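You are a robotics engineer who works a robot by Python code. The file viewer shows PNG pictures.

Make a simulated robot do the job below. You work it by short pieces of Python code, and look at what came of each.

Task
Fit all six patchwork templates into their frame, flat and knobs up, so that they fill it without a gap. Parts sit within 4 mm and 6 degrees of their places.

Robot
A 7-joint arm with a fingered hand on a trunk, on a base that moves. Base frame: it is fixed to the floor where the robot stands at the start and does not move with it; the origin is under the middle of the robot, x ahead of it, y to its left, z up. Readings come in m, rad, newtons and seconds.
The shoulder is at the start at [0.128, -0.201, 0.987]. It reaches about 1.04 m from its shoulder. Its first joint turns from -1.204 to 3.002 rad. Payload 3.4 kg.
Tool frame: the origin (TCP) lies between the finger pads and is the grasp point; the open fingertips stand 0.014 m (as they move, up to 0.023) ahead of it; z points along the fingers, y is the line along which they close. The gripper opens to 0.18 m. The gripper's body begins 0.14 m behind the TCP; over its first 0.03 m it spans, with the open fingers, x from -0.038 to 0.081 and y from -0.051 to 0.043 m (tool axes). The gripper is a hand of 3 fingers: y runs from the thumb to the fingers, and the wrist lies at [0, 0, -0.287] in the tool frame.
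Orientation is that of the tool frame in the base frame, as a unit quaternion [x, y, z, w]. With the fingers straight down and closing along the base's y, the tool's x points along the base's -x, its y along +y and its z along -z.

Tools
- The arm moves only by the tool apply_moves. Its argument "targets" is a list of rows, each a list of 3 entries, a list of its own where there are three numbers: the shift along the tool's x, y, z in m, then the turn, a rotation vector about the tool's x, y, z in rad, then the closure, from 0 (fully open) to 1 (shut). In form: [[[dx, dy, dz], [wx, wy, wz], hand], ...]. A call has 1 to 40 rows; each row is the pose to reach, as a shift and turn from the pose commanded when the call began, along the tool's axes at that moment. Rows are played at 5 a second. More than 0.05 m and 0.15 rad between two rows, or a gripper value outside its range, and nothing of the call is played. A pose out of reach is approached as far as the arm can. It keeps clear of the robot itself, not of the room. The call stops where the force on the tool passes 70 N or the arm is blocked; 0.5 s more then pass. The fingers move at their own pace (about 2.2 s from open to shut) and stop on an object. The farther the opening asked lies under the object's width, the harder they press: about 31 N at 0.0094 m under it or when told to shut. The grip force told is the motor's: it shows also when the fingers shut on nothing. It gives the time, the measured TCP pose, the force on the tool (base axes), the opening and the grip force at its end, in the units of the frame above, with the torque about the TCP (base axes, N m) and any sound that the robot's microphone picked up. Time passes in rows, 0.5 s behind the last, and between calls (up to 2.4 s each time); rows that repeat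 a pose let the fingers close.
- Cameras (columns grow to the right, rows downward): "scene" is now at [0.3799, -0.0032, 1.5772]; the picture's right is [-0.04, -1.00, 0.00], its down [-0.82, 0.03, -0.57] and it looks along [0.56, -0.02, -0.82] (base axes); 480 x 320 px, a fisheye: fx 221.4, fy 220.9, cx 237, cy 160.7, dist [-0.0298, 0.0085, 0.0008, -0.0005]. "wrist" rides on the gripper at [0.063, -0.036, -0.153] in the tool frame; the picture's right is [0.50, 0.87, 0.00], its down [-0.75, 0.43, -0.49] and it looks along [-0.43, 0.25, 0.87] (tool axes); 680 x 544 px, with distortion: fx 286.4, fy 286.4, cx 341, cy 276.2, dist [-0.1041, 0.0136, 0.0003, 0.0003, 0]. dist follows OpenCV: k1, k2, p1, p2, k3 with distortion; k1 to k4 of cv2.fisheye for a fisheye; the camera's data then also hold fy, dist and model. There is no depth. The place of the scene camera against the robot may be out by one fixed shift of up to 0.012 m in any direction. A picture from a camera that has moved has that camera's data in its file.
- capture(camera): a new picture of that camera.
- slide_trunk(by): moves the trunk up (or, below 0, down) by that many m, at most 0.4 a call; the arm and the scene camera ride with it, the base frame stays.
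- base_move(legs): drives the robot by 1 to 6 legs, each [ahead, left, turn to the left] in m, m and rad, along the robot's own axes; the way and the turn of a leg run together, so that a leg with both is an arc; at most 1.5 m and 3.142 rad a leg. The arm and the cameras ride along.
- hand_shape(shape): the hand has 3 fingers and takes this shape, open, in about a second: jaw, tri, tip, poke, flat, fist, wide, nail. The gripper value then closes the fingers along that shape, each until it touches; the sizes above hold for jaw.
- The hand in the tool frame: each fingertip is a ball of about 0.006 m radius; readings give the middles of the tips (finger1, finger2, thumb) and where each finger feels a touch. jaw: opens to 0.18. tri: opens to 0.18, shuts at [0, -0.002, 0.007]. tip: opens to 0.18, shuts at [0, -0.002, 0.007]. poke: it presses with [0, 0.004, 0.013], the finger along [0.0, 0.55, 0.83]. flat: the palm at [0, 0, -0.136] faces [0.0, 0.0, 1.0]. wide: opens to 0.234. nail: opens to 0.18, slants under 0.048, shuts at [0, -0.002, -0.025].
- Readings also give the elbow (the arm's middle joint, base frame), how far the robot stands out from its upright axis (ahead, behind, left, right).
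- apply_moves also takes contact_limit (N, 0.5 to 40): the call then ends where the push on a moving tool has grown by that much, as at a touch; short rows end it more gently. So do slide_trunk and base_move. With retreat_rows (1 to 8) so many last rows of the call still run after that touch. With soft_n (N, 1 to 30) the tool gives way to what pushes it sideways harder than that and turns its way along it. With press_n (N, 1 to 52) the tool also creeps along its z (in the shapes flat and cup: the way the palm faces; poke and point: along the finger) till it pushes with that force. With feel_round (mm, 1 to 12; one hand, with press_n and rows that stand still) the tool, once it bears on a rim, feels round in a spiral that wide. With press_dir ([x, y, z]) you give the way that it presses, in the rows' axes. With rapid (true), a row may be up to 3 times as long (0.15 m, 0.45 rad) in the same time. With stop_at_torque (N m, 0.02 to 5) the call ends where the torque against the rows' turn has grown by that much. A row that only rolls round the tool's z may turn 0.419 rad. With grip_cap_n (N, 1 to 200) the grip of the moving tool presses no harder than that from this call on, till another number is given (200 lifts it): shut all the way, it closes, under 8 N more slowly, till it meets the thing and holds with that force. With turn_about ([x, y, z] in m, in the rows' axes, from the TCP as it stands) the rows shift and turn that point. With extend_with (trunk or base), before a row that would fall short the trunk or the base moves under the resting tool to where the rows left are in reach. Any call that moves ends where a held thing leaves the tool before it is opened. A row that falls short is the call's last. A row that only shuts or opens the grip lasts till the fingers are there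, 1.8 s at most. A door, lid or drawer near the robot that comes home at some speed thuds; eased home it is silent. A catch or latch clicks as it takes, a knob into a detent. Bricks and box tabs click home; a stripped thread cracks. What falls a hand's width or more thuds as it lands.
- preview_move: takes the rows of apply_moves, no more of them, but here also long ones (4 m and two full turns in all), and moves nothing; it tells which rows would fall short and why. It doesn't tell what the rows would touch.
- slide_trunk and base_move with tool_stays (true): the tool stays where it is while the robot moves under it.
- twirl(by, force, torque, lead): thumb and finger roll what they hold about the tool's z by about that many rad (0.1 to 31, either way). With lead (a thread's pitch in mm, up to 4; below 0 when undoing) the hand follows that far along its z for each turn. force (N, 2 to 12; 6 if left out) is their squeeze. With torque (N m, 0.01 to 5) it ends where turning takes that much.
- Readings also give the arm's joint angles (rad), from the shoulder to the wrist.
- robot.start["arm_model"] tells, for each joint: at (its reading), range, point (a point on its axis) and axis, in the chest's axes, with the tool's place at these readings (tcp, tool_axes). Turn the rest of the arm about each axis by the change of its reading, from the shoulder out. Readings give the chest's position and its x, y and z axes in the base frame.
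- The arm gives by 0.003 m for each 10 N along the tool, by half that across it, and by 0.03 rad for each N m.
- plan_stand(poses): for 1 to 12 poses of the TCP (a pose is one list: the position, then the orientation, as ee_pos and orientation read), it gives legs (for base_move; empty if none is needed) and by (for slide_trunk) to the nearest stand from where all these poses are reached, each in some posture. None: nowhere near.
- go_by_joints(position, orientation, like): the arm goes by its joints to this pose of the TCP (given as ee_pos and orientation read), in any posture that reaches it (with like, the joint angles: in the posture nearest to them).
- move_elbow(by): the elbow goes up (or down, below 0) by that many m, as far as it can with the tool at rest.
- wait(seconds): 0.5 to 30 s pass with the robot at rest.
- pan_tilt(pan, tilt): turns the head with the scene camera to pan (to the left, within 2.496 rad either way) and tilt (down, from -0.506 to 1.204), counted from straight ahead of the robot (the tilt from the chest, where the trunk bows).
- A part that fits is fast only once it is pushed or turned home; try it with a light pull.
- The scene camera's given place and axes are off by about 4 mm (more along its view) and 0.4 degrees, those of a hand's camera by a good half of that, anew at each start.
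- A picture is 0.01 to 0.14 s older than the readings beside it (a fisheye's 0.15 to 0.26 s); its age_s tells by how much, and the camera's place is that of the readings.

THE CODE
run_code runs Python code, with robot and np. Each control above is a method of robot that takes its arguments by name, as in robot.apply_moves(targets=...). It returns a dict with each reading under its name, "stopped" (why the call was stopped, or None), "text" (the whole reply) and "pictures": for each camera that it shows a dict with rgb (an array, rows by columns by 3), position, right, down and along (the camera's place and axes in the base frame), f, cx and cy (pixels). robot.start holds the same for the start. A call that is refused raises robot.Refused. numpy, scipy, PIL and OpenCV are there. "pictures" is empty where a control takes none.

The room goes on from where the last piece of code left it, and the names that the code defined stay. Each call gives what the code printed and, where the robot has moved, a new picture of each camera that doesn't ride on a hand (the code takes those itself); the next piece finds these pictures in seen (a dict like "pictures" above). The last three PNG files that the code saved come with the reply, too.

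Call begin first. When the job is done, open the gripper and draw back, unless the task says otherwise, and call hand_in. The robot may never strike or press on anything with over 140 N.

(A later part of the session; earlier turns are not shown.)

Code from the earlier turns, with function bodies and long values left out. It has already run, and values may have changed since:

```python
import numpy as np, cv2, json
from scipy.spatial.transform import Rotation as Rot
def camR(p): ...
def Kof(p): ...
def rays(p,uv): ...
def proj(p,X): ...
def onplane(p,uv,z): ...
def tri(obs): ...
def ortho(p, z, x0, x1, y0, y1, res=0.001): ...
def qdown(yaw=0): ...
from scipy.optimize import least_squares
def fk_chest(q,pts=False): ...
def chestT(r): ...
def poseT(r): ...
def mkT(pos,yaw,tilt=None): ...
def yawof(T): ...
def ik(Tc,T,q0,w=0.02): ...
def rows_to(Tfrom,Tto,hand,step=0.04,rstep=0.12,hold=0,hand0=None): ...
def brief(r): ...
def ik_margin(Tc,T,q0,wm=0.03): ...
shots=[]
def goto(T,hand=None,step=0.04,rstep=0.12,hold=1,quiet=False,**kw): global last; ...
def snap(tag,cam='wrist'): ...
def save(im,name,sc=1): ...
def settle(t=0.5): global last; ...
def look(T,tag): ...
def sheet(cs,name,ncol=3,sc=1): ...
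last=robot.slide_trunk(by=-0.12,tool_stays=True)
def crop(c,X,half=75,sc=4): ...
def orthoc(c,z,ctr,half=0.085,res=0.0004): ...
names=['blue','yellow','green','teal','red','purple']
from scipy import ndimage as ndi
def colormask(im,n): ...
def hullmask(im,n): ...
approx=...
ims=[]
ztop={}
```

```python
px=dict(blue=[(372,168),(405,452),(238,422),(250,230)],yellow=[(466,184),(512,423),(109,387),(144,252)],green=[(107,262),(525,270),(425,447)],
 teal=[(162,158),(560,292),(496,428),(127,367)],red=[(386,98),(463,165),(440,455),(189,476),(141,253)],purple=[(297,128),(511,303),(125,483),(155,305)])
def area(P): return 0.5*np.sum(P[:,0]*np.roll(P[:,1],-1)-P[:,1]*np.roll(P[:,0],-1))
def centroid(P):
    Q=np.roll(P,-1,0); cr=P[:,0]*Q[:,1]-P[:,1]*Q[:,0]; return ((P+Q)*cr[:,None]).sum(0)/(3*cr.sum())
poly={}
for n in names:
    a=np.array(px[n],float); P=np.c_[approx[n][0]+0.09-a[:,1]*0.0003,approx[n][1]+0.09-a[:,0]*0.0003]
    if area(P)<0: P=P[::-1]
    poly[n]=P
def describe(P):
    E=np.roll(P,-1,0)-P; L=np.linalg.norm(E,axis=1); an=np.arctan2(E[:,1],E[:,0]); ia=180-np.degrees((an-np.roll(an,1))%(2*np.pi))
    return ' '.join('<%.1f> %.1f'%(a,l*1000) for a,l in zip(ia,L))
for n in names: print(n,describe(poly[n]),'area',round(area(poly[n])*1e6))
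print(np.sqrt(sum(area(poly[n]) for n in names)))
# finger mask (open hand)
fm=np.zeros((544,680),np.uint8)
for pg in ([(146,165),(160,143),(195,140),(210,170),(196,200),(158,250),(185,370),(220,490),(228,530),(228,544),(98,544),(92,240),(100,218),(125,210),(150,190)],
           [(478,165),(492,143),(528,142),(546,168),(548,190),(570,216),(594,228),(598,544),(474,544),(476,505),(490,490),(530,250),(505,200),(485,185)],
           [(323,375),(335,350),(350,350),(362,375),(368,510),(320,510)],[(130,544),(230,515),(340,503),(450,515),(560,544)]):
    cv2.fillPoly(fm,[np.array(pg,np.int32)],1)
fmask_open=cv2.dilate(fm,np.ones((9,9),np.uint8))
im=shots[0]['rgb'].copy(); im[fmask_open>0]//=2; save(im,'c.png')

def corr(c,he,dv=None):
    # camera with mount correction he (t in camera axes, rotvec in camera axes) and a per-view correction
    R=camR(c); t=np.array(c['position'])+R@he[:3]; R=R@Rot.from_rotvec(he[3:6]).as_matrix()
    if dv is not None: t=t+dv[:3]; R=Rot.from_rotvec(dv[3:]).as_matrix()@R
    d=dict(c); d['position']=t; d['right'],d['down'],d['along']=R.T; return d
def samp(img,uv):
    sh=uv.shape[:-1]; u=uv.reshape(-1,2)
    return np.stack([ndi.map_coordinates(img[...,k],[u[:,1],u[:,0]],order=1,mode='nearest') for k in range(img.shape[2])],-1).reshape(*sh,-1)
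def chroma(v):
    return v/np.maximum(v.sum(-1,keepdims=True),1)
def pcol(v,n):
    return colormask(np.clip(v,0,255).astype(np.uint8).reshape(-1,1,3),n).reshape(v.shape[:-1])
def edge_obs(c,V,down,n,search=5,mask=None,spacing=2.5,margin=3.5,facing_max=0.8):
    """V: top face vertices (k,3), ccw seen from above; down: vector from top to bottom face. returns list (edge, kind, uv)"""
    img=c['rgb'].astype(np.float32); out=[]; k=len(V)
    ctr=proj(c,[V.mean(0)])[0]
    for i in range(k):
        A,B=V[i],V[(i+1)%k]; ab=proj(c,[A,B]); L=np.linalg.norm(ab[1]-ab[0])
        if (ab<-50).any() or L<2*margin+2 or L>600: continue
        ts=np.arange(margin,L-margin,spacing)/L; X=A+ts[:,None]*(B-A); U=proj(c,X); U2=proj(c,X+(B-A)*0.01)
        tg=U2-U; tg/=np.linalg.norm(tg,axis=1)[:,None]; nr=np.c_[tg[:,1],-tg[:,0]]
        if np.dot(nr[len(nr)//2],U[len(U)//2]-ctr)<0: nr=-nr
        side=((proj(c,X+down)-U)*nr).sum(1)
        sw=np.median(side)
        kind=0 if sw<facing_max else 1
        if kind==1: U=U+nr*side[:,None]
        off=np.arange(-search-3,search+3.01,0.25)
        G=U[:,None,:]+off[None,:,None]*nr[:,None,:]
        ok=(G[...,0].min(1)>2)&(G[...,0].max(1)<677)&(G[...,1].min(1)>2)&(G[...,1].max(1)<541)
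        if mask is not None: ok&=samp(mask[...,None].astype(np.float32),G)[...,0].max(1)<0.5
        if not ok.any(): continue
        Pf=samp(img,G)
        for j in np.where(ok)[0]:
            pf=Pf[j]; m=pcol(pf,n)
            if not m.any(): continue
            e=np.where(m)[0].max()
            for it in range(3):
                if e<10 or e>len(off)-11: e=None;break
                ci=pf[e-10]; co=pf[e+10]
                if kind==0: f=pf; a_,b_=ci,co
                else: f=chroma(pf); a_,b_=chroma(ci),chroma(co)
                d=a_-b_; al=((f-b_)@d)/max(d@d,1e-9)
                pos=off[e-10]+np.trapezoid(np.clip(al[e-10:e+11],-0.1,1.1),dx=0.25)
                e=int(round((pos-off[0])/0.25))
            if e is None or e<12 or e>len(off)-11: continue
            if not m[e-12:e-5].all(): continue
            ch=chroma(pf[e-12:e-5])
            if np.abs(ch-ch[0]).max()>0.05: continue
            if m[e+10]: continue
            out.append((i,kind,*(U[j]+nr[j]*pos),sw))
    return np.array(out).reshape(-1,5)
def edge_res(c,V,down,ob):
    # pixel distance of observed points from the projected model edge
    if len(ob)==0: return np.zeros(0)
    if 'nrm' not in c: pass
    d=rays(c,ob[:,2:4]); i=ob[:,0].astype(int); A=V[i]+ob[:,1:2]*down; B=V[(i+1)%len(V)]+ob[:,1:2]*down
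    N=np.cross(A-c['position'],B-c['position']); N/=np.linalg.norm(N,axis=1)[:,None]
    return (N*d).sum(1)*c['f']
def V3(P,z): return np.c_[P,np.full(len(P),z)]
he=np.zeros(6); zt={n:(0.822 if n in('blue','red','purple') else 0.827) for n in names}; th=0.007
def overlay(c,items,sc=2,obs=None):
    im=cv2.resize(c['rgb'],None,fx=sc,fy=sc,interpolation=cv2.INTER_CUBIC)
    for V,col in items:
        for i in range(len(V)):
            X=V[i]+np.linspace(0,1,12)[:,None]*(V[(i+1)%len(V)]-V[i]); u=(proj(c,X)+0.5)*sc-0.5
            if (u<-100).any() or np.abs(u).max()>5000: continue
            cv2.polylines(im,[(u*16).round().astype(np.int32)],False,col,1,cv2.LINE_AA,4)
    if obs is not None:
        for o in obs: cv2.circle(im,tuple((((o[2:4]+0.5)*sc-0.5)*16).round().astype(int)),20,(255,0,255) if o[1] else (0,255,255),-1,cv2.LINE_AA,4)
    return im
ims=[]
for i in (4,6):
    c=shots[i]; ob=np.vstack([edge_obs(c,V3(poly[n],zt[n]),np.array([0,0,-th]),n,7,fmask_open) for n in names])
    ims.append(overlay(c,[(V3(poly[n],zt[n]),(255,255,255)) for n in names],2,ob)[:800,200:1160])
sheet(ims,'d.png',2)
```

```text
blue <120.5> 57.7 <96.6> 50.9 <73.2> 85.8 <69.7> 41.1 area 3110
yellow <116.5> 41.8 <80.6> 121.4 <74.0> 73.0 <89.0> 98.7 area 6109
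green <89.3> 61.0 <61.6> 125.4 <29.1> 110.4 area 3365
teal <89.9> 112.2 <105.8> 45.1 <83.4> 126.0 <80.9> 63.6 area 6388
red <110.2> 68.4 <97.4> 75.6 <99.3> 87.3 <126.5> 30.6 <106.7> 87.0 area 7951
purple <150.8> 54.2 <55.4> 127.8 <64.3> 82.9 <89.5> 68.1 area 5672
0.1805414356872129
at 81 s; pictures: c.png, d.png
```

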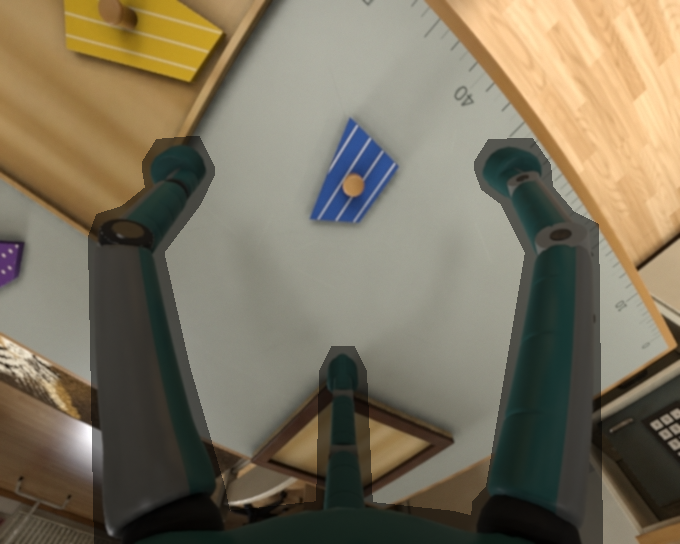

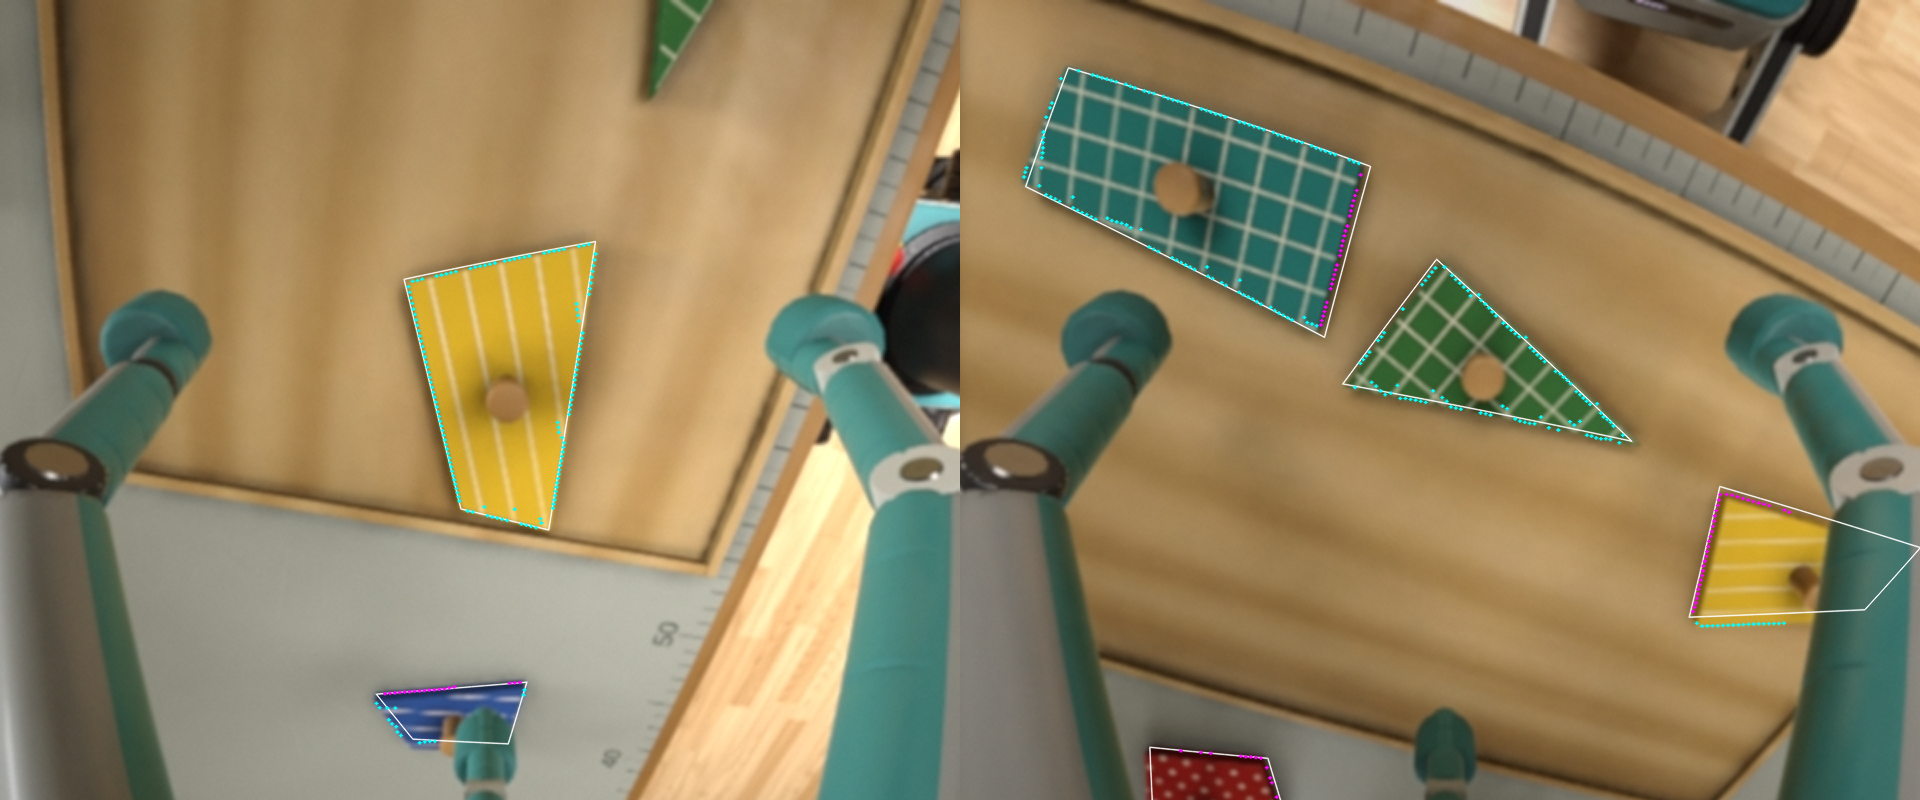

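```python
from scipy.sparse import lil_matrix
survey=shots[:18]
ontable=('blue','red','purple')
def pack():
    return np.r_[he,zt['blue'],zt['yellow'],th,np.concatenate([poly[n].ravel() for n in names]),DV.ravel()]
def unpack(x):
    h=x[:6]; z={n:(x[6] if n in ontable else x[7]) for n in names}; t=x[8]; o=9; P={}
    for n in names:
        k=len(poly[n]); P[n]=x[o:o+2*k].reshape(k,2); o+=2*k
    return h,z,t,P,x[o:].reshape(-1,6)
DV=np.zeros((len(survey),6))
def pre(c,ob):
    # camera-frame rays once
    return rays(c,ob[:,2:4])@camR(c)
def eres(c,V,down,ob,dc):
    d=dc@camR(c).T; i=ob[:,0].astype(int); A=V[i]+ob[:,1:2]*down; B=V[(i+1)%len(V)]+ob[:,1:2]*down
    N=np.cross(A-c['position'],B-c['position']); N/=np.linalg.norm(N,axis=1)[:,None]
    return (N*d).sum(1)*c['f']
for it,(search,fs) in enumerate([(9,2),(5,1),(3,0.4),(2,0.3)]):
    OB=[]
    for i,c in enumerate(survey):
        cc=corr(c,he,DV[i])
        for n in names:
            V=V3(poly[n],zt[n]); dist=np.linalg.norm(V.mean(0)-cc['position'])
            if dist>0.5: continue
            ob=edge_obs(cc,V,np.array([0,0,-th]),n,search,fmask_open)
            if len(ob)>3: OB.append((i,n,ob,pre(c,ob)))
    def f(x):
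        h,z,t,P,D=unpack(x); cs=[corr(c,h,D[i]) for i,c in enumerate(survey)]
        r=np.concatenate([eres(cs[i],V3(P[n],z[n]),np.array([0,0,-t]),ob,dc)*np.where(ob[:,1]>0,0.5,1) for i,n,ob,dc in OB])
        r=fs*np.sign(r)*np.sqrt(np.log1p((r/fs)**2))
        return np.r_[r,h[:3]/0.003*0.7,h[3:]/0.005*0.7,(D[:,:3]/0.001).ravel()*0.7,(D[:,3:]/0.002).ravel()*0.7]
    o=least_squares(f,pack(),x_scale=0.001,max_nfev=15)
    he,zt,th,poly,DV=unpack(o.x)
    nobs=sum(len(a[2]) for a in OB)
    print(it,nobs,'med',np.median(np.abs(o.fun[:nobs])).round(3),'he',np.round(he,4),'z',round(zt['blue'],4),round(zt['yellow'],4),'th',round(th,4),'DV rms',np.round(DV.std(0),4))
for n in names: print(n,describe(poly[n]),'area',round(area(poly[n])*1e6),np.round(centroid(poly[n]),4))
print(np.sqrt(sum(area(poly[n]) for n in names)))
```

```text
0 3607 med 0.171 he [-0.0012  0.0014  0.0007  0.0017  0.0019 -0.0074] z 0.8262 0.8321 th 0.0052 DV rms [0.0006 0.0006 0.0005 0.0009 0.0009 0.0011]
1 3639 med 0.123 he [-0.0012  0.0014  0.0007  0.0013  0.0017 -0.0068] z 0.8267 0.8326 th 0.0055 DV rms [0.0006 0.0005 0.0005 0.0007 0.001  0.0008]
2 3491 med 0.093 he [-0.0013  0.0014  0.0006  0.0011  0.0018 -0.0069] z 0.8269 0.8327 th 0.0056 DV rms [0.0006 0.0005 0.0005 0.0006 0.0008 0.0007]
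3 3396 med 0.086 he [-0.0012  0.0014  0.0007  0.0013  0.0017 -0.0071] z 0.8269 0.8328 th 0.0056 DV rms [0.0006 0.0005 0.0005 0.0006 0.0008 0.0006]
blue <119.0> 55.4 <98.9> 53.4 <70.9> 85.8 <71.2> 42.9 area 3203 [0.5452 0.1945]
yellow <116.4> 41.1 <80.5> 118.8 <73.1> 71.3 <90.0> 95.4 area 5806 [0.5226 0.004 ]
green <90.1> 59.7 <61.0> 123.5 <28.9> 108.0 area 3224 [ 0.4576 -0.1727]
teal <90.0> 107.0 <107.1> 43.5 <82.2> 121.4 <80.7> 61.1 area 5881 [ 0.4126 -0.2838]
red <109.3> 68.2 <97.5> 74.6 <99.3> 93.7 <89.1> 38.6 <144.9> 67.6 area 7641 [ 0.7637 -0.2893]
purple <151.0> 53.8 <55.1> 127.7 <63.7> 82.4 <90.2> 67.4 area 5595 [ 0.8138 -0.1231]
0.1770606901629738
at 81 s; pictures: none, as the robot has not moved
```

```python
a=np.array(px['red'],float); P=np.c_[approx['red'][0]+0.09-a[:,1]*0.0003,approx['red'][1]+0.09-a[:,0]*0.0003]
if area(P)<0: P=P[::-1]
print(P,poly['red'])
P2=poly['red'].copy(); P2[3]=P[3]+(poly['red'][:3]-P[:3]).mean(0); P2[4]=P[4]+(poly['red'][:3]-P[:3]).mean(0); poly['red']=P2
for it,(search,fs) in enumerate([(4,1),(3,0.4),(2,0.3)]):
    OB=[]
    for i,c in enumerate(survey):
        cc=corr(c,he,DV[i])
        for n in names:
            V=V3(poly[n],zt[n]); dist=np.linalg.norm(V.mean(0)-cc['position'])
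            if dist>0.5: continue
            ob=edge_obs(cc,V,np.array([0,0,-th]),n,search,fmask_open)
            if len(ob)>3: OB.append((i,n,ob,pre(c,ob)))
    o=least_squares(f,pack(),x_scale=0.001,max_nfev=15)
    he,zt,th,poly,DV=unpack(o.x)
    nobs=sum(len(a[2]) for a in OB)
    print(it,nobs,'med',np.median(np.abs(o.fun[:nobs])).round(3),'he',np.round(he,4),'z',round(zt['blue'],4),round(zt['yellow'],4),'th',round(th,4),'DV rms',np.round(DV.std(0),4))
for n in names: print(n,describe(poly[n]),'area',round(area(poly[n])*1e6),np.round(centroid(poly[n]),4))
def oview(c,z,ctr,half,res,items=()):
    im=orthoc(c,z,ctr,half,res).copy()
    for P,col in items:
        u=np.c_[(ctr[1]+half-P[:,1])/res,(ctr[0]+half-P[:,0])/res]
        cv2.polylines(im,[(u*16).round().astype(np.int32)],True,col,1,cv2.LINE_AA,4)
    return im
ims=[]
for n in names:
    o_=[oview(corr(c,he,DV[i]),zt[n],centroid(poly[n]),0.085,0.0003,[(poly[n],(255,255,255))]) for i,c in enumerate(survey) if c['tag']==n]
    ims.append(np.mean(o_,0).astype(np.uint8))
sheet(ims,'c.png',3)
```

```text
[[ 0.7791 -0.2373]
 [ 0.7122 -0.2517]
 [ 0.7185 -0.327 ]
 [ 0.8055 -0.3339]
 [ 0.8256 -0.3108]] [[ 0.78003597 -0.2373832 ]
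 [ 0.71360557 -0.25275914]
 [ 0.72076773 -0.32697641]
 [ 0.81424291 -0.333122  ]
 [ 0.81616527 -0.29456123]]
0 3523 med 0.116 he [-0.0012  0.0014  0.0007  0.0016  0.0016 -0.0069] z 0.8266 0.8325 th 0.0054 DV rms [0.0006 0.0005 0.0005 0.0007 0.001  0.0007]
1 3499 med 0.094 he [-0.0012  0.0014  0.0007  0.0013  0.0016 -0.0071] z 0.8269 0.8327 th 0.0056 DV rms [0.0006 0.0005 0.0005 0.0006 0.0008 0.0006]
2 3427 med 0.088 he [-0.0012  0.0014  0.0006  0.0011  0.0018 -0.007 ] z 0.8269 0.8328 th 0.0056 DV rms [0.0006 0.0005 0.0005 0.0006 0.0008 0.0006]
blue <119.0> 55.4 <98.9> 53.4 <70.9> 85.8 <71.2> 42.9 area 3203 [0.5453 0.1945]
yellow <116.4> 41.1 <80.5> 118.8 <73.1> 71.3 <90.0> 95.4 area 5805 [0.5227 0.004 ]
green <90.2> 59.8 <60.9> 123.6 <28.9> 108.0 area 3226 [ 0.4576 -0.1727]
teal <90.0> 107.0 <107.0> 43.5 <82.2> 121.4 <80.7> 61.1 area 5882 [ 0.4126 -0.2838]
red <109.5> 67.7 <97.6> 74.5 <99.2> 90.7 <117.5> 27.5 <116.2> 85.3 area 7778 [ 0.7647 -0.2897]
purple <151.0> 53.8 <55.2> 127.8 <63.7> 82.4 <90.2> 67.4 area 5595 [ 0.8138 -0.1231]
at 81 s; pictures: c.png
```

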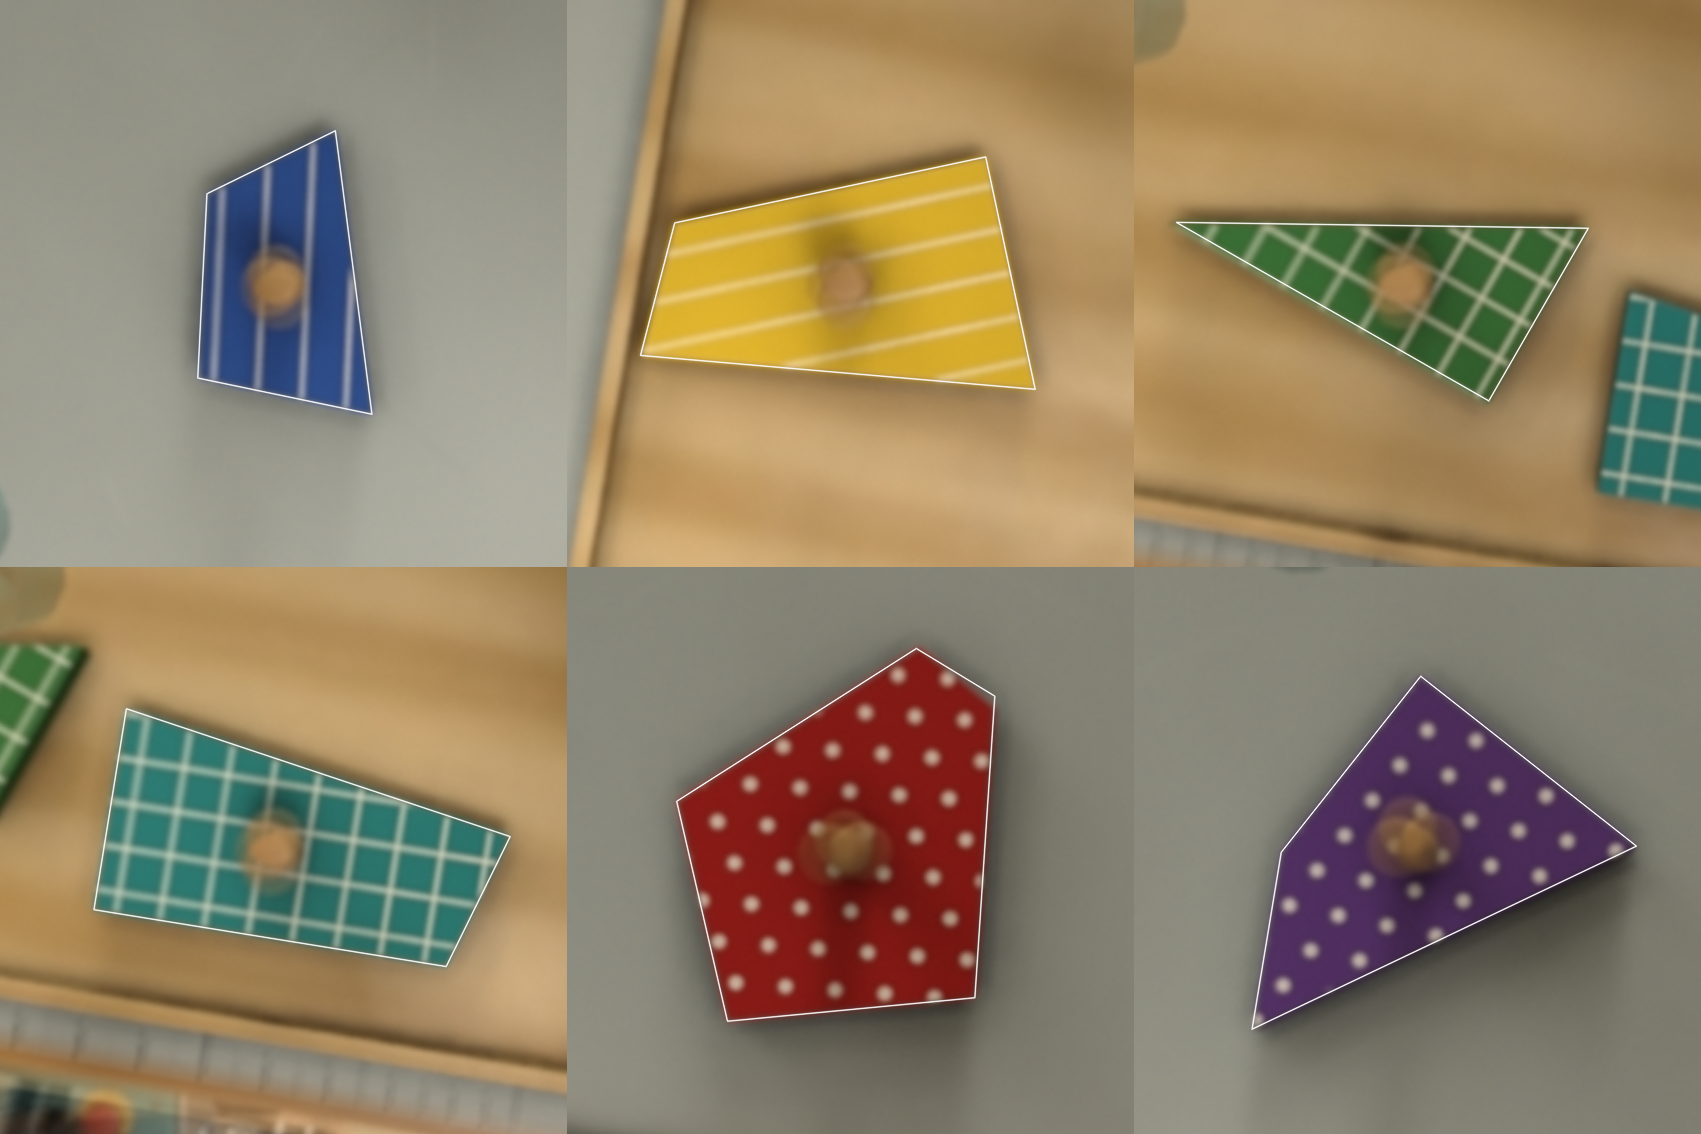

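```python
poly['red'][3]=[0.8062,-0.3328]
for it,(search,fs) in enumerate([(2,0.6),(2,0.3),(2,0.3)]):
    OB=[]
    for i,c in enumerate(survey):
        cc=corr(c,he,DV[i])
        for n in names:
            V=V3(poly[n],zt[n]); dist=np.linalg.norm(V.mean(0)-cc['position'])
            if dist>0.5: continue
            ob=edge_obs(cc,V,np.array([0,0,-th]),n,search,fmask_open)
            if len(ob)>3: OB.append((i,n,ob,pre(c,ob)))
    o=least_squares(f,pack(),x_scale=0.001,max_nfev=15)
    he,zt,th,poly,DV=unpack(o.x)
for n in names: print(n,describe(poly[n]),'area',round(area(poly[n])*1e6),np.round(centroid(poly[n]),4))
for i,n,ob,dc in OB:
    if n=='red':
        r_=eres(corr(survey[i],he,DV[i]),V3(poly[n],zt[n]),np.array([0,0,-th]),ob,dc)
        print(i,[(e,int(ob[ob[:,0]==e,1][0]),int((ob[:,0]==e).sum()),round(float(np.median(r_[ob[:,0]==e])),2)) for e in range(5) if (ob[:,0]==e).any()])
def circ(ctr,z,r,k=24): 
    a=np.linspace(0,2*np.pi,k,endpoint=False); return np.c_[ctr[0]+r*np.cos(a),ctr[1]+r*np.sin(a),np.full(k,z)]
ims=[]
for i,n in [(9,'yellow'),(6,'teal'),(15,'red'),(3,'green'),(6,'blue'),(0,'blue')]:
    cc=corr(survey[i],he,DV[i]); k=centroid(poly[n]); sc=10
    im=overlay(cc,[(circ(k,zt[n],0.006),(255,255,255)),(circ(k,zt[n]+0.02,0.0075),(0,255,255))],sc)
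    u=((proj(cc,[[*k,zt[n]+0.01]])[0]+0.5)*sc).astype(int); im=cv2.copyMakeBorder(im,250,250,250,250,0)
    ims.append(im[u[1]:u[1]+500,u[0]:u[0]+500])
sheet(ims,'c.png',3)
```

```text
blue <119.0> 55.4 <98.9> 53.4 <70.9> 85.8 <71.3> 42.9 area 3204 [0.5452 0.1946]
yellow <116.4> 41.0 <80.5> 118.8 <73.1> 71.3 <90.0> 95.4 area 5806 [0.5226 0.004 ]
green <90.1> 59.7 <61.0> 123.5 <28.9> 108.0 area 3227 [ 0.4575 -0.1727]
teal <90.0> 107.0 <107.1> 43.5 <82.2> 121.4 <80.7> 61.1 area 5882 [ 0.4126 -0.2838]
red <109.9> 67.4 <97.6> 74.5 <99.2> 92.5 <96.3> 34.7 <137.0> 73.1 area 7657 [ 0.7639 -0.2894]
purple <151.0> 53.8 <55.2> 127.8 <63.7> 82.4 <90.2> 67.4 area 5596 [ 0.8138 -0.1231]
5 [(1, 1, 16, -0.21), (2, 0, 3, 0.13), (3, 0, 2, 1.16), (4, 0, 2, -0.31)]
6 [(0, 1, 7, -0.05), (1, 1, 9, -0.06), (4, 0, 5, -0.08)]
7 [(0, 1, 16, 0.03), (1, 1, 32, 0.05)]
10 [(0, 0, 4, 0.09), (1, 1, 29, -0.04), (2, 1, 4, -0.42), (4, 0, 4, 0.2)]
11 [(1, 1, 1, -0.28), (2, 0, 2, 0.37), (3, 0, 2, 0.2), (4, 0, 1, -0.07)]
12 [(0, 0, 5, 0.18), (1, 0, 5, 0.0), (2, 0, 9, 0.0), (4, 0, 4, 0.11)]
13 [(0, 0, 3, 0.24), (1, 0, 2, 0.4), (2, 1, 23, 0.02), (4, 0, 5, -0.03)]
14 [(0, 1, 33, -0.11)]
15 [(0, 1, 28, 0.05), (1, 0, 3, 0.0), (2, 0, 4, 0.01), (3, 0, 1, -0.04)]
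16 [(0, 1, 9, -0.12), (1, 0, 5, -0.09), (2, 0, 4, -0.2), (4, 1, 6, 0.61)]
17 [(0, 0, 5, -0.11), (1, 0, 2, 0.19), (2, 0, 7, 0.04), (4, 0, 3, 0.01)]
at 81 s; pictures: c.png
```

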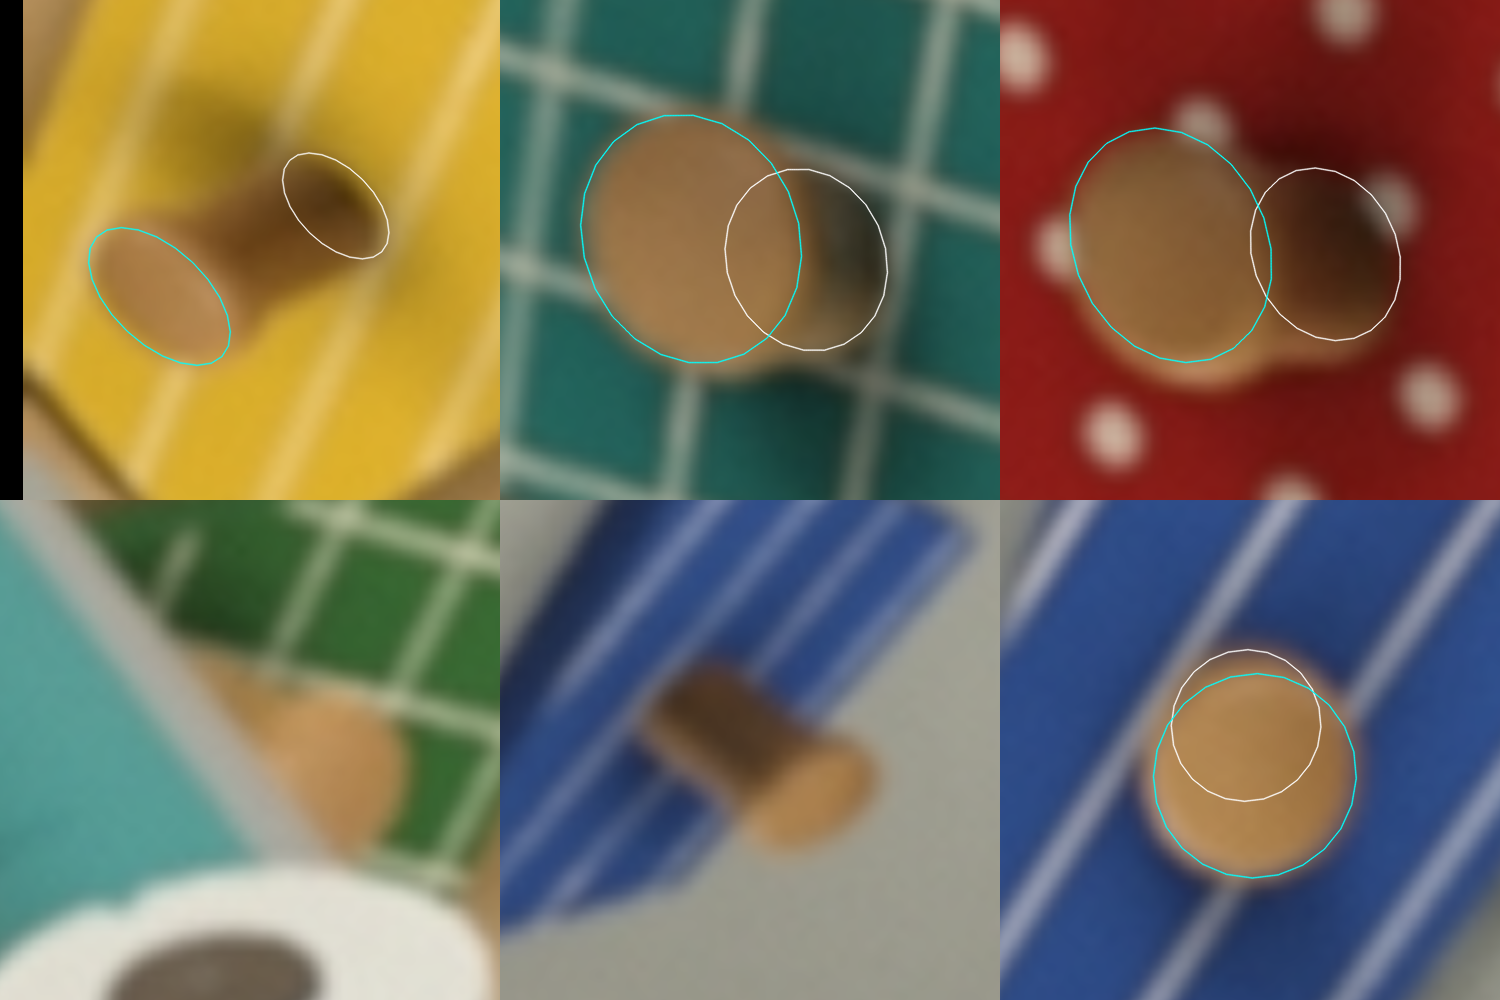

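```python
def edge_obs(c,V,down,n,search=5,mask=None,spacing=2.0,margin=3.5,facing_max=0.8):
    img=c['rgb'].astype(np.float32); out=[]; k=len(V)
    ctr=proj(c,[V.mean(0)])[0]
    for i in range(k):
        A,B=V[i],V[(i+1)%k]; ab=proj(c,[A,B]); L=np.linalg.norm(ab[1]-ab[0])
        if (ab<-50).any() or L<2*margin+2 or L>600: continue
        ts=np.arange(margin,L-margin,spacing)/L; X=A+ts[:,None]*(B-A); U=proj(c,X); U2=proj(c,X+(B-A)*0.01)
        tg=U2-U; tg/=np.linalg.norm(tg,axis=1)[:,None]; nr=np.c_[tg[:,1],-tg[:,0]]
        if np.dot(nr[len(nr)//2],U[len(U)//2]-ctr)<0: nr=-nr
        side=((proj(c,X+down)-U)*nr).sum(1)
        sw=np.median(side)
        kind=0 if sw<facing_max else 1
        if kind==1: U=U+nr*side[:,None]
        off=np.arange(-search-3.5,search+3.01,0.25)
        G=U[:,None,:]+off[None,:,None]*nr[:,None,:]
        ok=(G[...,0].min(1)>2)&(G[...,0].max(1)<677)&(G[...,1].min(1)>2)&(G[...,1].max(1)<541)
        if mask is not None: ok&=samp(mask[...,None].astype(np.float32),G)[...,0].max(1)<0.5
        if not ok.any(): continue
        Pf=samp(img,G); rows=[]
        for j in np.where(ok)[0]:
            pf=Pf[j]; m=pcol(pf,n)
            if not m.any(): continue
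            e=np.where(m)[0].max()
            for it in range(3):
                if e<10 or e>len(off)-11: e=None;break
                ci=pf[e-10]; co=pf[e+10]
                if kind==0: f=pf; a_,b_=ci,co
                else: f=chroma(pf); a_,b_=chroma(ci),chroma(co)
                d=a_-b_; al=((f-b_)@d)/max(d@d,1e-9)
                pos=off[e-10]+np.trapezoid(np.clip(al[e-10:e+11],-0.1,1.1),dx=0.25)
                e=int(round((pos-off[0])/0.25))
            if e is None or e<12 or e>len(off)-11: continue
            if not m[e-12:e-5].all() or m[e+10]: continue
            # whiteness (pattern) just inside the edge
            wch={'yellow':2,'red':1,'purple':1,'blue':0,'green':2,'teal':0}[n]
            rows.append((i,kind,*(U[j]+nr[j]*pos),sw,pf[e-12:e-3,wch].max(),pf[e-10,wch],pf[e-4:e+3,wch].max()-max(pf[e+10,wch],pf[e-10,wch])))
        if len(rows)>=3:
            rows=np.array(rows); good=(rows[:,5]<np.percentile(rows[:,5],25)+10)&(rows[:,7]<5)
            out+=rows[good,:5].tolist()
    return np.array(out).reshape(-1,5)
poly['red'][3]=[0.8062,-0.3328]; poly['red'][4]=[0.8254,-0.3096]
for it,(search,fs) in enumerate([(3,0.6),(2,0.3),(2,0.3)]):
    OB=[]
    for i,c in enumerate(survey):
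        cc=corr(c,he,DV[i])
        for n in names:
            V=V3(poly[n],zt[n]); dist=np.linalg.norm(V.mean(0)-cc['position'])
            if dist>0.5: continue
            ob=edge_obs(cc,V,np.array([0,0,-th]),n,search,fmask_open)
            if len(ob)>3: OB.append((i,n,ob,pre(c,ob)))
    o=least_squares(f,pack(),x_scale=0.001,max_nfev=15)
    he,zt,th,poly,DV=unpack(o.x)
    nobs=sum(len(a[2]) for a in OB)
    print(it,nobs,'med',np.median(np.abs(o.fun[:nobs])).round(3),'he',np.round(he,4),'z',round(zt['blue'],4),round(zt['yellow'],4),'th',round(th,4),'DV rms',np.round(DV.std(0),4))
for n in names: print(n,describe(poly[n]),'area',round(area(poly[n])*1e6),np.round(centroid(poly[n]),4))
for i,n,ob,dc in OB:
    if n==survey[i]['tag']:
        r_=eres(corr(survey[i],he,DV[i]),V3(poly[n],zt[n]),np.array([0,0,-th]),ob,dc)
        print(i,n,[(e,int(ob[ob[:,0]==e,1][0]),int((ob[:,0]==e).sum()),round(float(np.median(r_[ob[:,0]==e])),2)) for e in range(5) if (ob[:,0]==e).any()])
```

```text
0 4476 med 0.093 he [-0.0012  0.0014  0.0006  0.001   0.0016 -0.0069] z 0.8268 0.8326 th 0.0055 DV rms [0.0006 0.0005 0.0005 0.0008 0.0009 0.0009]
1 4409 med 0.079 he [-0.0012  0.0014  0.0006  0.0009  0.0016 -0.007 ] z 0.827 0.8327 th 0.0057 DV rms [0.0006 0.0005 0.0005 0.0006 0.0008 0.0008]
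2 4424 med 0.079 he [-0.0013  0.0013  0.0005  0.0006  0.0017 -0.0069] z 0.827 0.8328 th 0.0056 DV rms [0.0006 0.0005 0.0006 0.0007 0.0008 0.0008]
blue <118.9> 55.3 <98.9> 53.3 <70.9> 85.7 <71.2> 42.9 area 3198 [0.5453 0.1946]
yellow <116.3> 41.0 <80.6> 118.8 <73.1> 71.3 <90.0> 95.4 area 5806 [0.5227 0.0041]
green <90.4> 59.6 <61.0> 124.3 <28.7> 108.7 area 3242 [ 0.4576 -0.1726]
teal <90.0> 107.0 <107.0> 43.5 <82.2> 121.3 <80.7> 61.0 area 5877 [ 0.4126 -0.2838]
red <109.3> 67.7 <97.7> 74.3 <99.2> 87.4 <124.7> 28.7 <109.1> 86.1 area 7721 [ 0.7644 -0.2897]
purple <151.0> 53.8 <55.2> 127.8 <63.6> 82.4 <90.2> 67.4 area 5598 [ 0.8138 -0.1232]
0 blue [(0, 0, 31, 0.05), (1, 0, 20, 0.01), (2, 0, 39, 0.04), (3, 0, 15, 0.02)]
1 blue [(0, 0, 28, -0.14), (1, 0, 19, -0.01), (2, 1, 37, -0.53), (3, 0, 16, 0.03)]
2 blue [(0, 0, 29, 0.16), (1, 0, 16, 0.01), (2, 0, 29, 0.1), (3, 0, 17, -0.0)]
3 yellow [(0, 0, 13, -0.24), (1, 0, 43, 0.12), (2, 0, 27, -0.01), (3, 0, 57, 0.12)]
4 yellow [(0, 0, 12, 0.03), (1, 0, 38, -0.06), (2, 0, 32, -0.01), (3, 0, 22, -0.08)]
5 yellow [(0, 0, 13, 0.08), (1, 0, 55, -0.11), (2, 0, 31, 0.01), (3, 0, 48, -0.13)]
6 green [(0, 0, 21, 0.12), (1, 0, 36, 0.01), (2, 0, 31, -0.45)]
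7 green [(0, 0, 14, 1.25), (1, 0, 31, -0.14), (2, 0, 20, -0.14)]
8 green [(0, 0, 14, 0.07), (1, 1, 43, -0.18), (2, 0, 43, 0.13)]
9 teal [(0, 0, 36, 0.0), (1, 0, 11, 0.03), (2, 1, 44, 0.04), (3, 0, 20, 0.0)]
10 teal [(0, 0, 28, -0.08), (1, 0, 12, 0.1), (2, 0, 34, -0.12), (3, 0, 21, -0.02)]
11 teal [(0, 0, 41, 0.08), (1, 0, 10, -0.13), (2, 0, 33, 0.09), (3, 0, 22, -0.02)]
12 red [(0, 0, 34, 0.02), (1, 0, 40, -0.01), (2, 0, 41, -0.01), (3, 0, 9, -0.03), (4, 0, 41, -0.0)]
13 red [(0, 0, 26, -0.07), (1, 0, 29, 0.08), (2, 1, 40, -0.17), (3, 0, 10, 0.1), (4, 0, 36, -0.01)]
14 purple [(0, 0, 23, -0.13), (1, 0, 46, -0.06), (2, 0, 44, -0.03), (3, 0, 35, 0.05)]
15 purple [(0, 0, 24, -0.07), (1, 1, 61, 0.04), (2, 0, 36, -0.04), (3, 0, 33, 0.04)]
16 purple [(0, 0, 33, 0.09), (1, 0, 63, 0.02), (2, 0, 40, 0.03), (3, 0, 40, -0.02)]
17 red [(0, 0, 36, 0.04), (1, 0, 39, -0.0), (2, 0, 39, 0.02), (3, 0, 10, -0.15), (4, 0, 46, 0.02)]
at 81 s; pictures: none, as the robot has not moved
```

```python
shape={n:poly[n]-centroid(poly[n]) for n in names}   # piece frame = base axes at the survey, origin at the knob
knob0={n:centroid(poly[n]) for n in names}
def R2(a): return np.array([[np.cos(a),-np.sin(a)],[np.sin(a),np.cos(a)]])
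def place(n,p,sh=None): return (shape[n] if sh is None else sh)@R2(p[2]).T+p[:2]
def eang(n,i):
    P=shape[n]; e=P[(i+1)%len(P)]-P[i]; return np.arctan2(e[1],e[0])
# sides ccw: 0 bottom (dir +x), 1 right, 2 top, 3 left
outer=[('yellow',3,0),('purple',2,0),('purple',3,1),('green',2,1),('green',0,2),('blue',0,2),('teal',3,2),('teal',0,3),('yellow',2,3)]
inner=[('blue',1,'teal',2),('blue',2,'red',4),('blue',3,'green',1),('yellow',0,'purple',1),('red',1,'yellow',1),('teal',1,'yellow',1),('red',3,'green',1),('purple',0,'green',1),('red',0,'teal',2),('red',2,'purple',1)]
init={}
for n,e,sd in outer: init[n]=sd*np.pi/2-eang(n,e)
init['red']=init['teal']+eang('teal',2)+np.pi-eang('red',0)
pos0=dict(yellow=(-.05,-.06),purple=(.06,-.06),green=(.07,.05),blue=(0,.06),teal=(-.06,.03),red=(0,0))
x0=np.r_[np.concatenate([[*pos0[n],init[n]] for n in names]),0.089,0.089,0.002]
def sd_(P,i,X):
    A,B=P[i],P[(i+1)%len(P)]; t=(B-A)/np.linalg.norm(B-A); return (X-A)@np.array([t[1],-t[0]])
def ends(P,i): return P[[i,(i+1)%len(P)]]
def flay(x):
    PP={n:place(n,x[3*k:3*k+3]) for k,n in enumerate(names)}; hx,hy,g=x[-3:]; r=[]
    for n,e,sd in outer:
        E=ends(PP[n],e); r+=list([E[:,1]+hy,E[:,0]-hx,E[:,1]-hy,E[:,0]+hx][sd])
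    for a,i,b,j in inner: r+=list(sd_(PP[b],j,ends(PP[a],i))-g)
    return np.array(r)*1000
o2=least_squares(flay,x0,x_scale=0.01); print(np.round(o2.fun,2)); print('outer size',o2.x[-3:-1]*2,'gap',o2.x[-1])
lay={n:o2.x[3*k:3*k+3].copy() for k,n in enumerate(names)}
for n in names:
    lay[n][2]=(lay[n][2]+np.pi)%(2*np.pi)-np.pi; print(n,np.round(lay[n][:2],4),np.degrees(lay[n][2]).round(1))
cols=dict(blue=(40,80,200),yellow=(230,190,30),green=(50,150,60),teal=(40,160,150),red=(200,30,30),purple=(120,50,160))
im=np.full((800,800,3),230,np.uint8)
for n in names:
    P=place(n,lay[n]); u=np.c_[400+P[:,0]*4000,400-P[:,1]*4000]; cv2.fillPoly(im,[(u*16).astype(np.int32)],cols[n],cv2.LINE_AA,4)
    cv2.circle(im,(int(400+lay[n][0]*4000),int(400-lay[n][1]*4000)),32,(220,170,110),-1)
save(im,'c.png')
```

```text
[ 0.07 -0.09 -0.04  0.06  0.07  0.26 -0.09 -0.24 -0.24  0.06  0.08  0.23
 -0.03 -0.1   0.06  0.13 -0.06 -0.13 -0.08  0.03 -0.18 -0.14 -0.02  0.02
 -0.07 -0.11 -0.04 -0.16  0.06  0.04  0.01  0.17  0.04  0.15  0.22  0.05
 -0.03  0.04]
outer size [0.17903176 0.1797676 ] gap 0.0012690227644911512
blue [0.0023 0.0657] 2.7
yellow [-0.0421 -0.061 ] -102.1
green [0.0694 0.0535] -150.4
teal [-0.0629  0.0364] 9.2
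red [0.0068 0.0026] 67.7
purple [ 0.0578 -0.0482] -51.7
at 81 s; pictures: c.png
```

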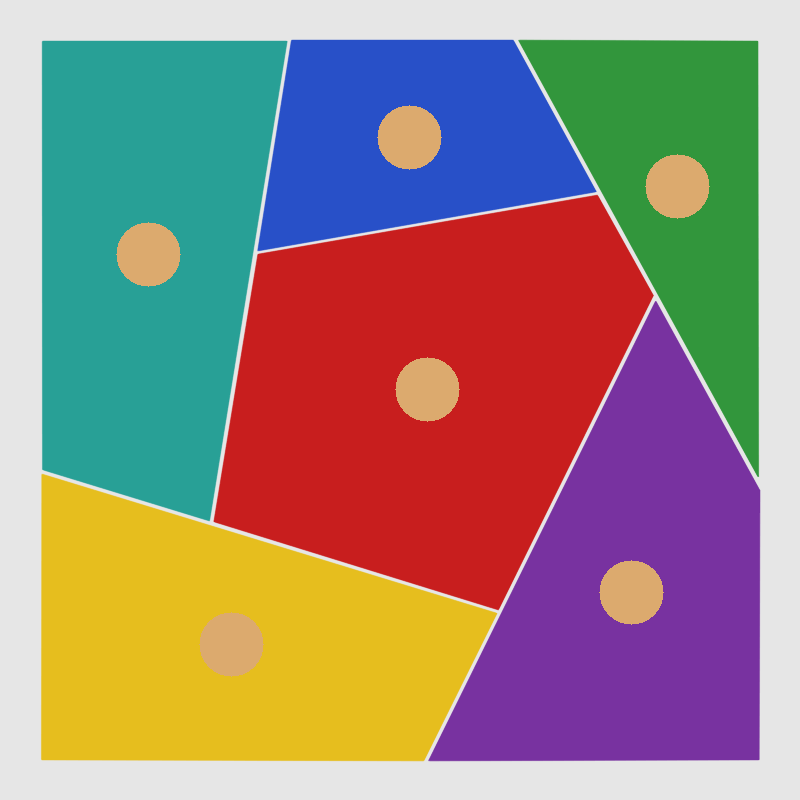

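```python
goto(mkT([0.62,-0.3,1.0],np.radians(-20)))
c=snap('floor','scene')
def grid(im,x0,x1,y0,y1,res,stepg=0.1):
    im=im.copy()
    for x in np.arange(np.ceil(x0/stepg)*stepg,x1,stepg):
        r=int(round((x1-x)/res)); cv2.line(im,(0,r),(im.shape[1],r),(255,255,255),1); cv2.putText(im,'%.2f'%x,(2,r-2),0,0.45,(255,0,0),1)
    for y in np.arange(np.ceil(y0/stepg)*stepg,y1,stepg):
        k=int(round((y1-y)/res)); cv2.line(im,(k,0),(k,im.shape[0]),(255,255,255),1); cv2.putText(im,'%.2f'%y,(k+2,14),0,0.45,(255,0,0),1)
    return im
save(grid(ortho(c,0.04,-0.2,0.7,-0.7,1.3,0.0015),-0.2,0.7,-0.7,1.3,0.0015),'c.png')
save(grid(ortho(c,0.821,0.2,1.15,-0.6,0.8,0.001),0.2,1.15,-0.6,0.8,0.001),'d.png')
print(last['text'])
```

```text
t 85.0 pos [0.6188, -0.2983, 1.0021] yaw -20.0 tilt [0.005 0.003] F [0.0, -0.1, -0.3] w 0.1797 ff 0.0 q [2.42, 0.91, -1.66, 1.73, 1.98, -1.87, -0.36] stop None
time: 85.0
ee_pos: [0.6188, -0.2983, 1.0021]
orientation: [0.174, 0.985, 0.002, 0.002]
contact_force: [0.0, -0.1, -0.3]
ft_torque: [-0.01, 0.02, -0.02]
gripper_width: 0.1797
finger_force: 0.0
shape: jaw
fingertips: [[0.0825, 0.0479, 0.0073], [-0.0832, 0.0489, 0.0068], [0.0008, -0.0965, 0.0069]]
joint angles: [2.421, 0.913, -1.66, 1.733, 1.976, -1.866, -0.356]
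elbow: [0.3203, -0.4855, 1.1755]
joints allow a turn about the tool's z of: [3.665, -2.618]
trunk travel left (down, up): [-0.145, 0.397]
robot x, y, heading: [-0.0027, -0.0013, 0.001]
stands out: [0.722, 0.255, 0.238, 0.567]
chest position: [0.0872, -0.0045, 1.0416]
chest axes: [[0.96, 0.0013, -0.2801], [0.0, 1.0, 0.0048], [0.2801, -0.0046, 0.96]]
head pan, tilt: [0.0, 1.203]
at 85 s; pictures: scene, c.png, d.png
```

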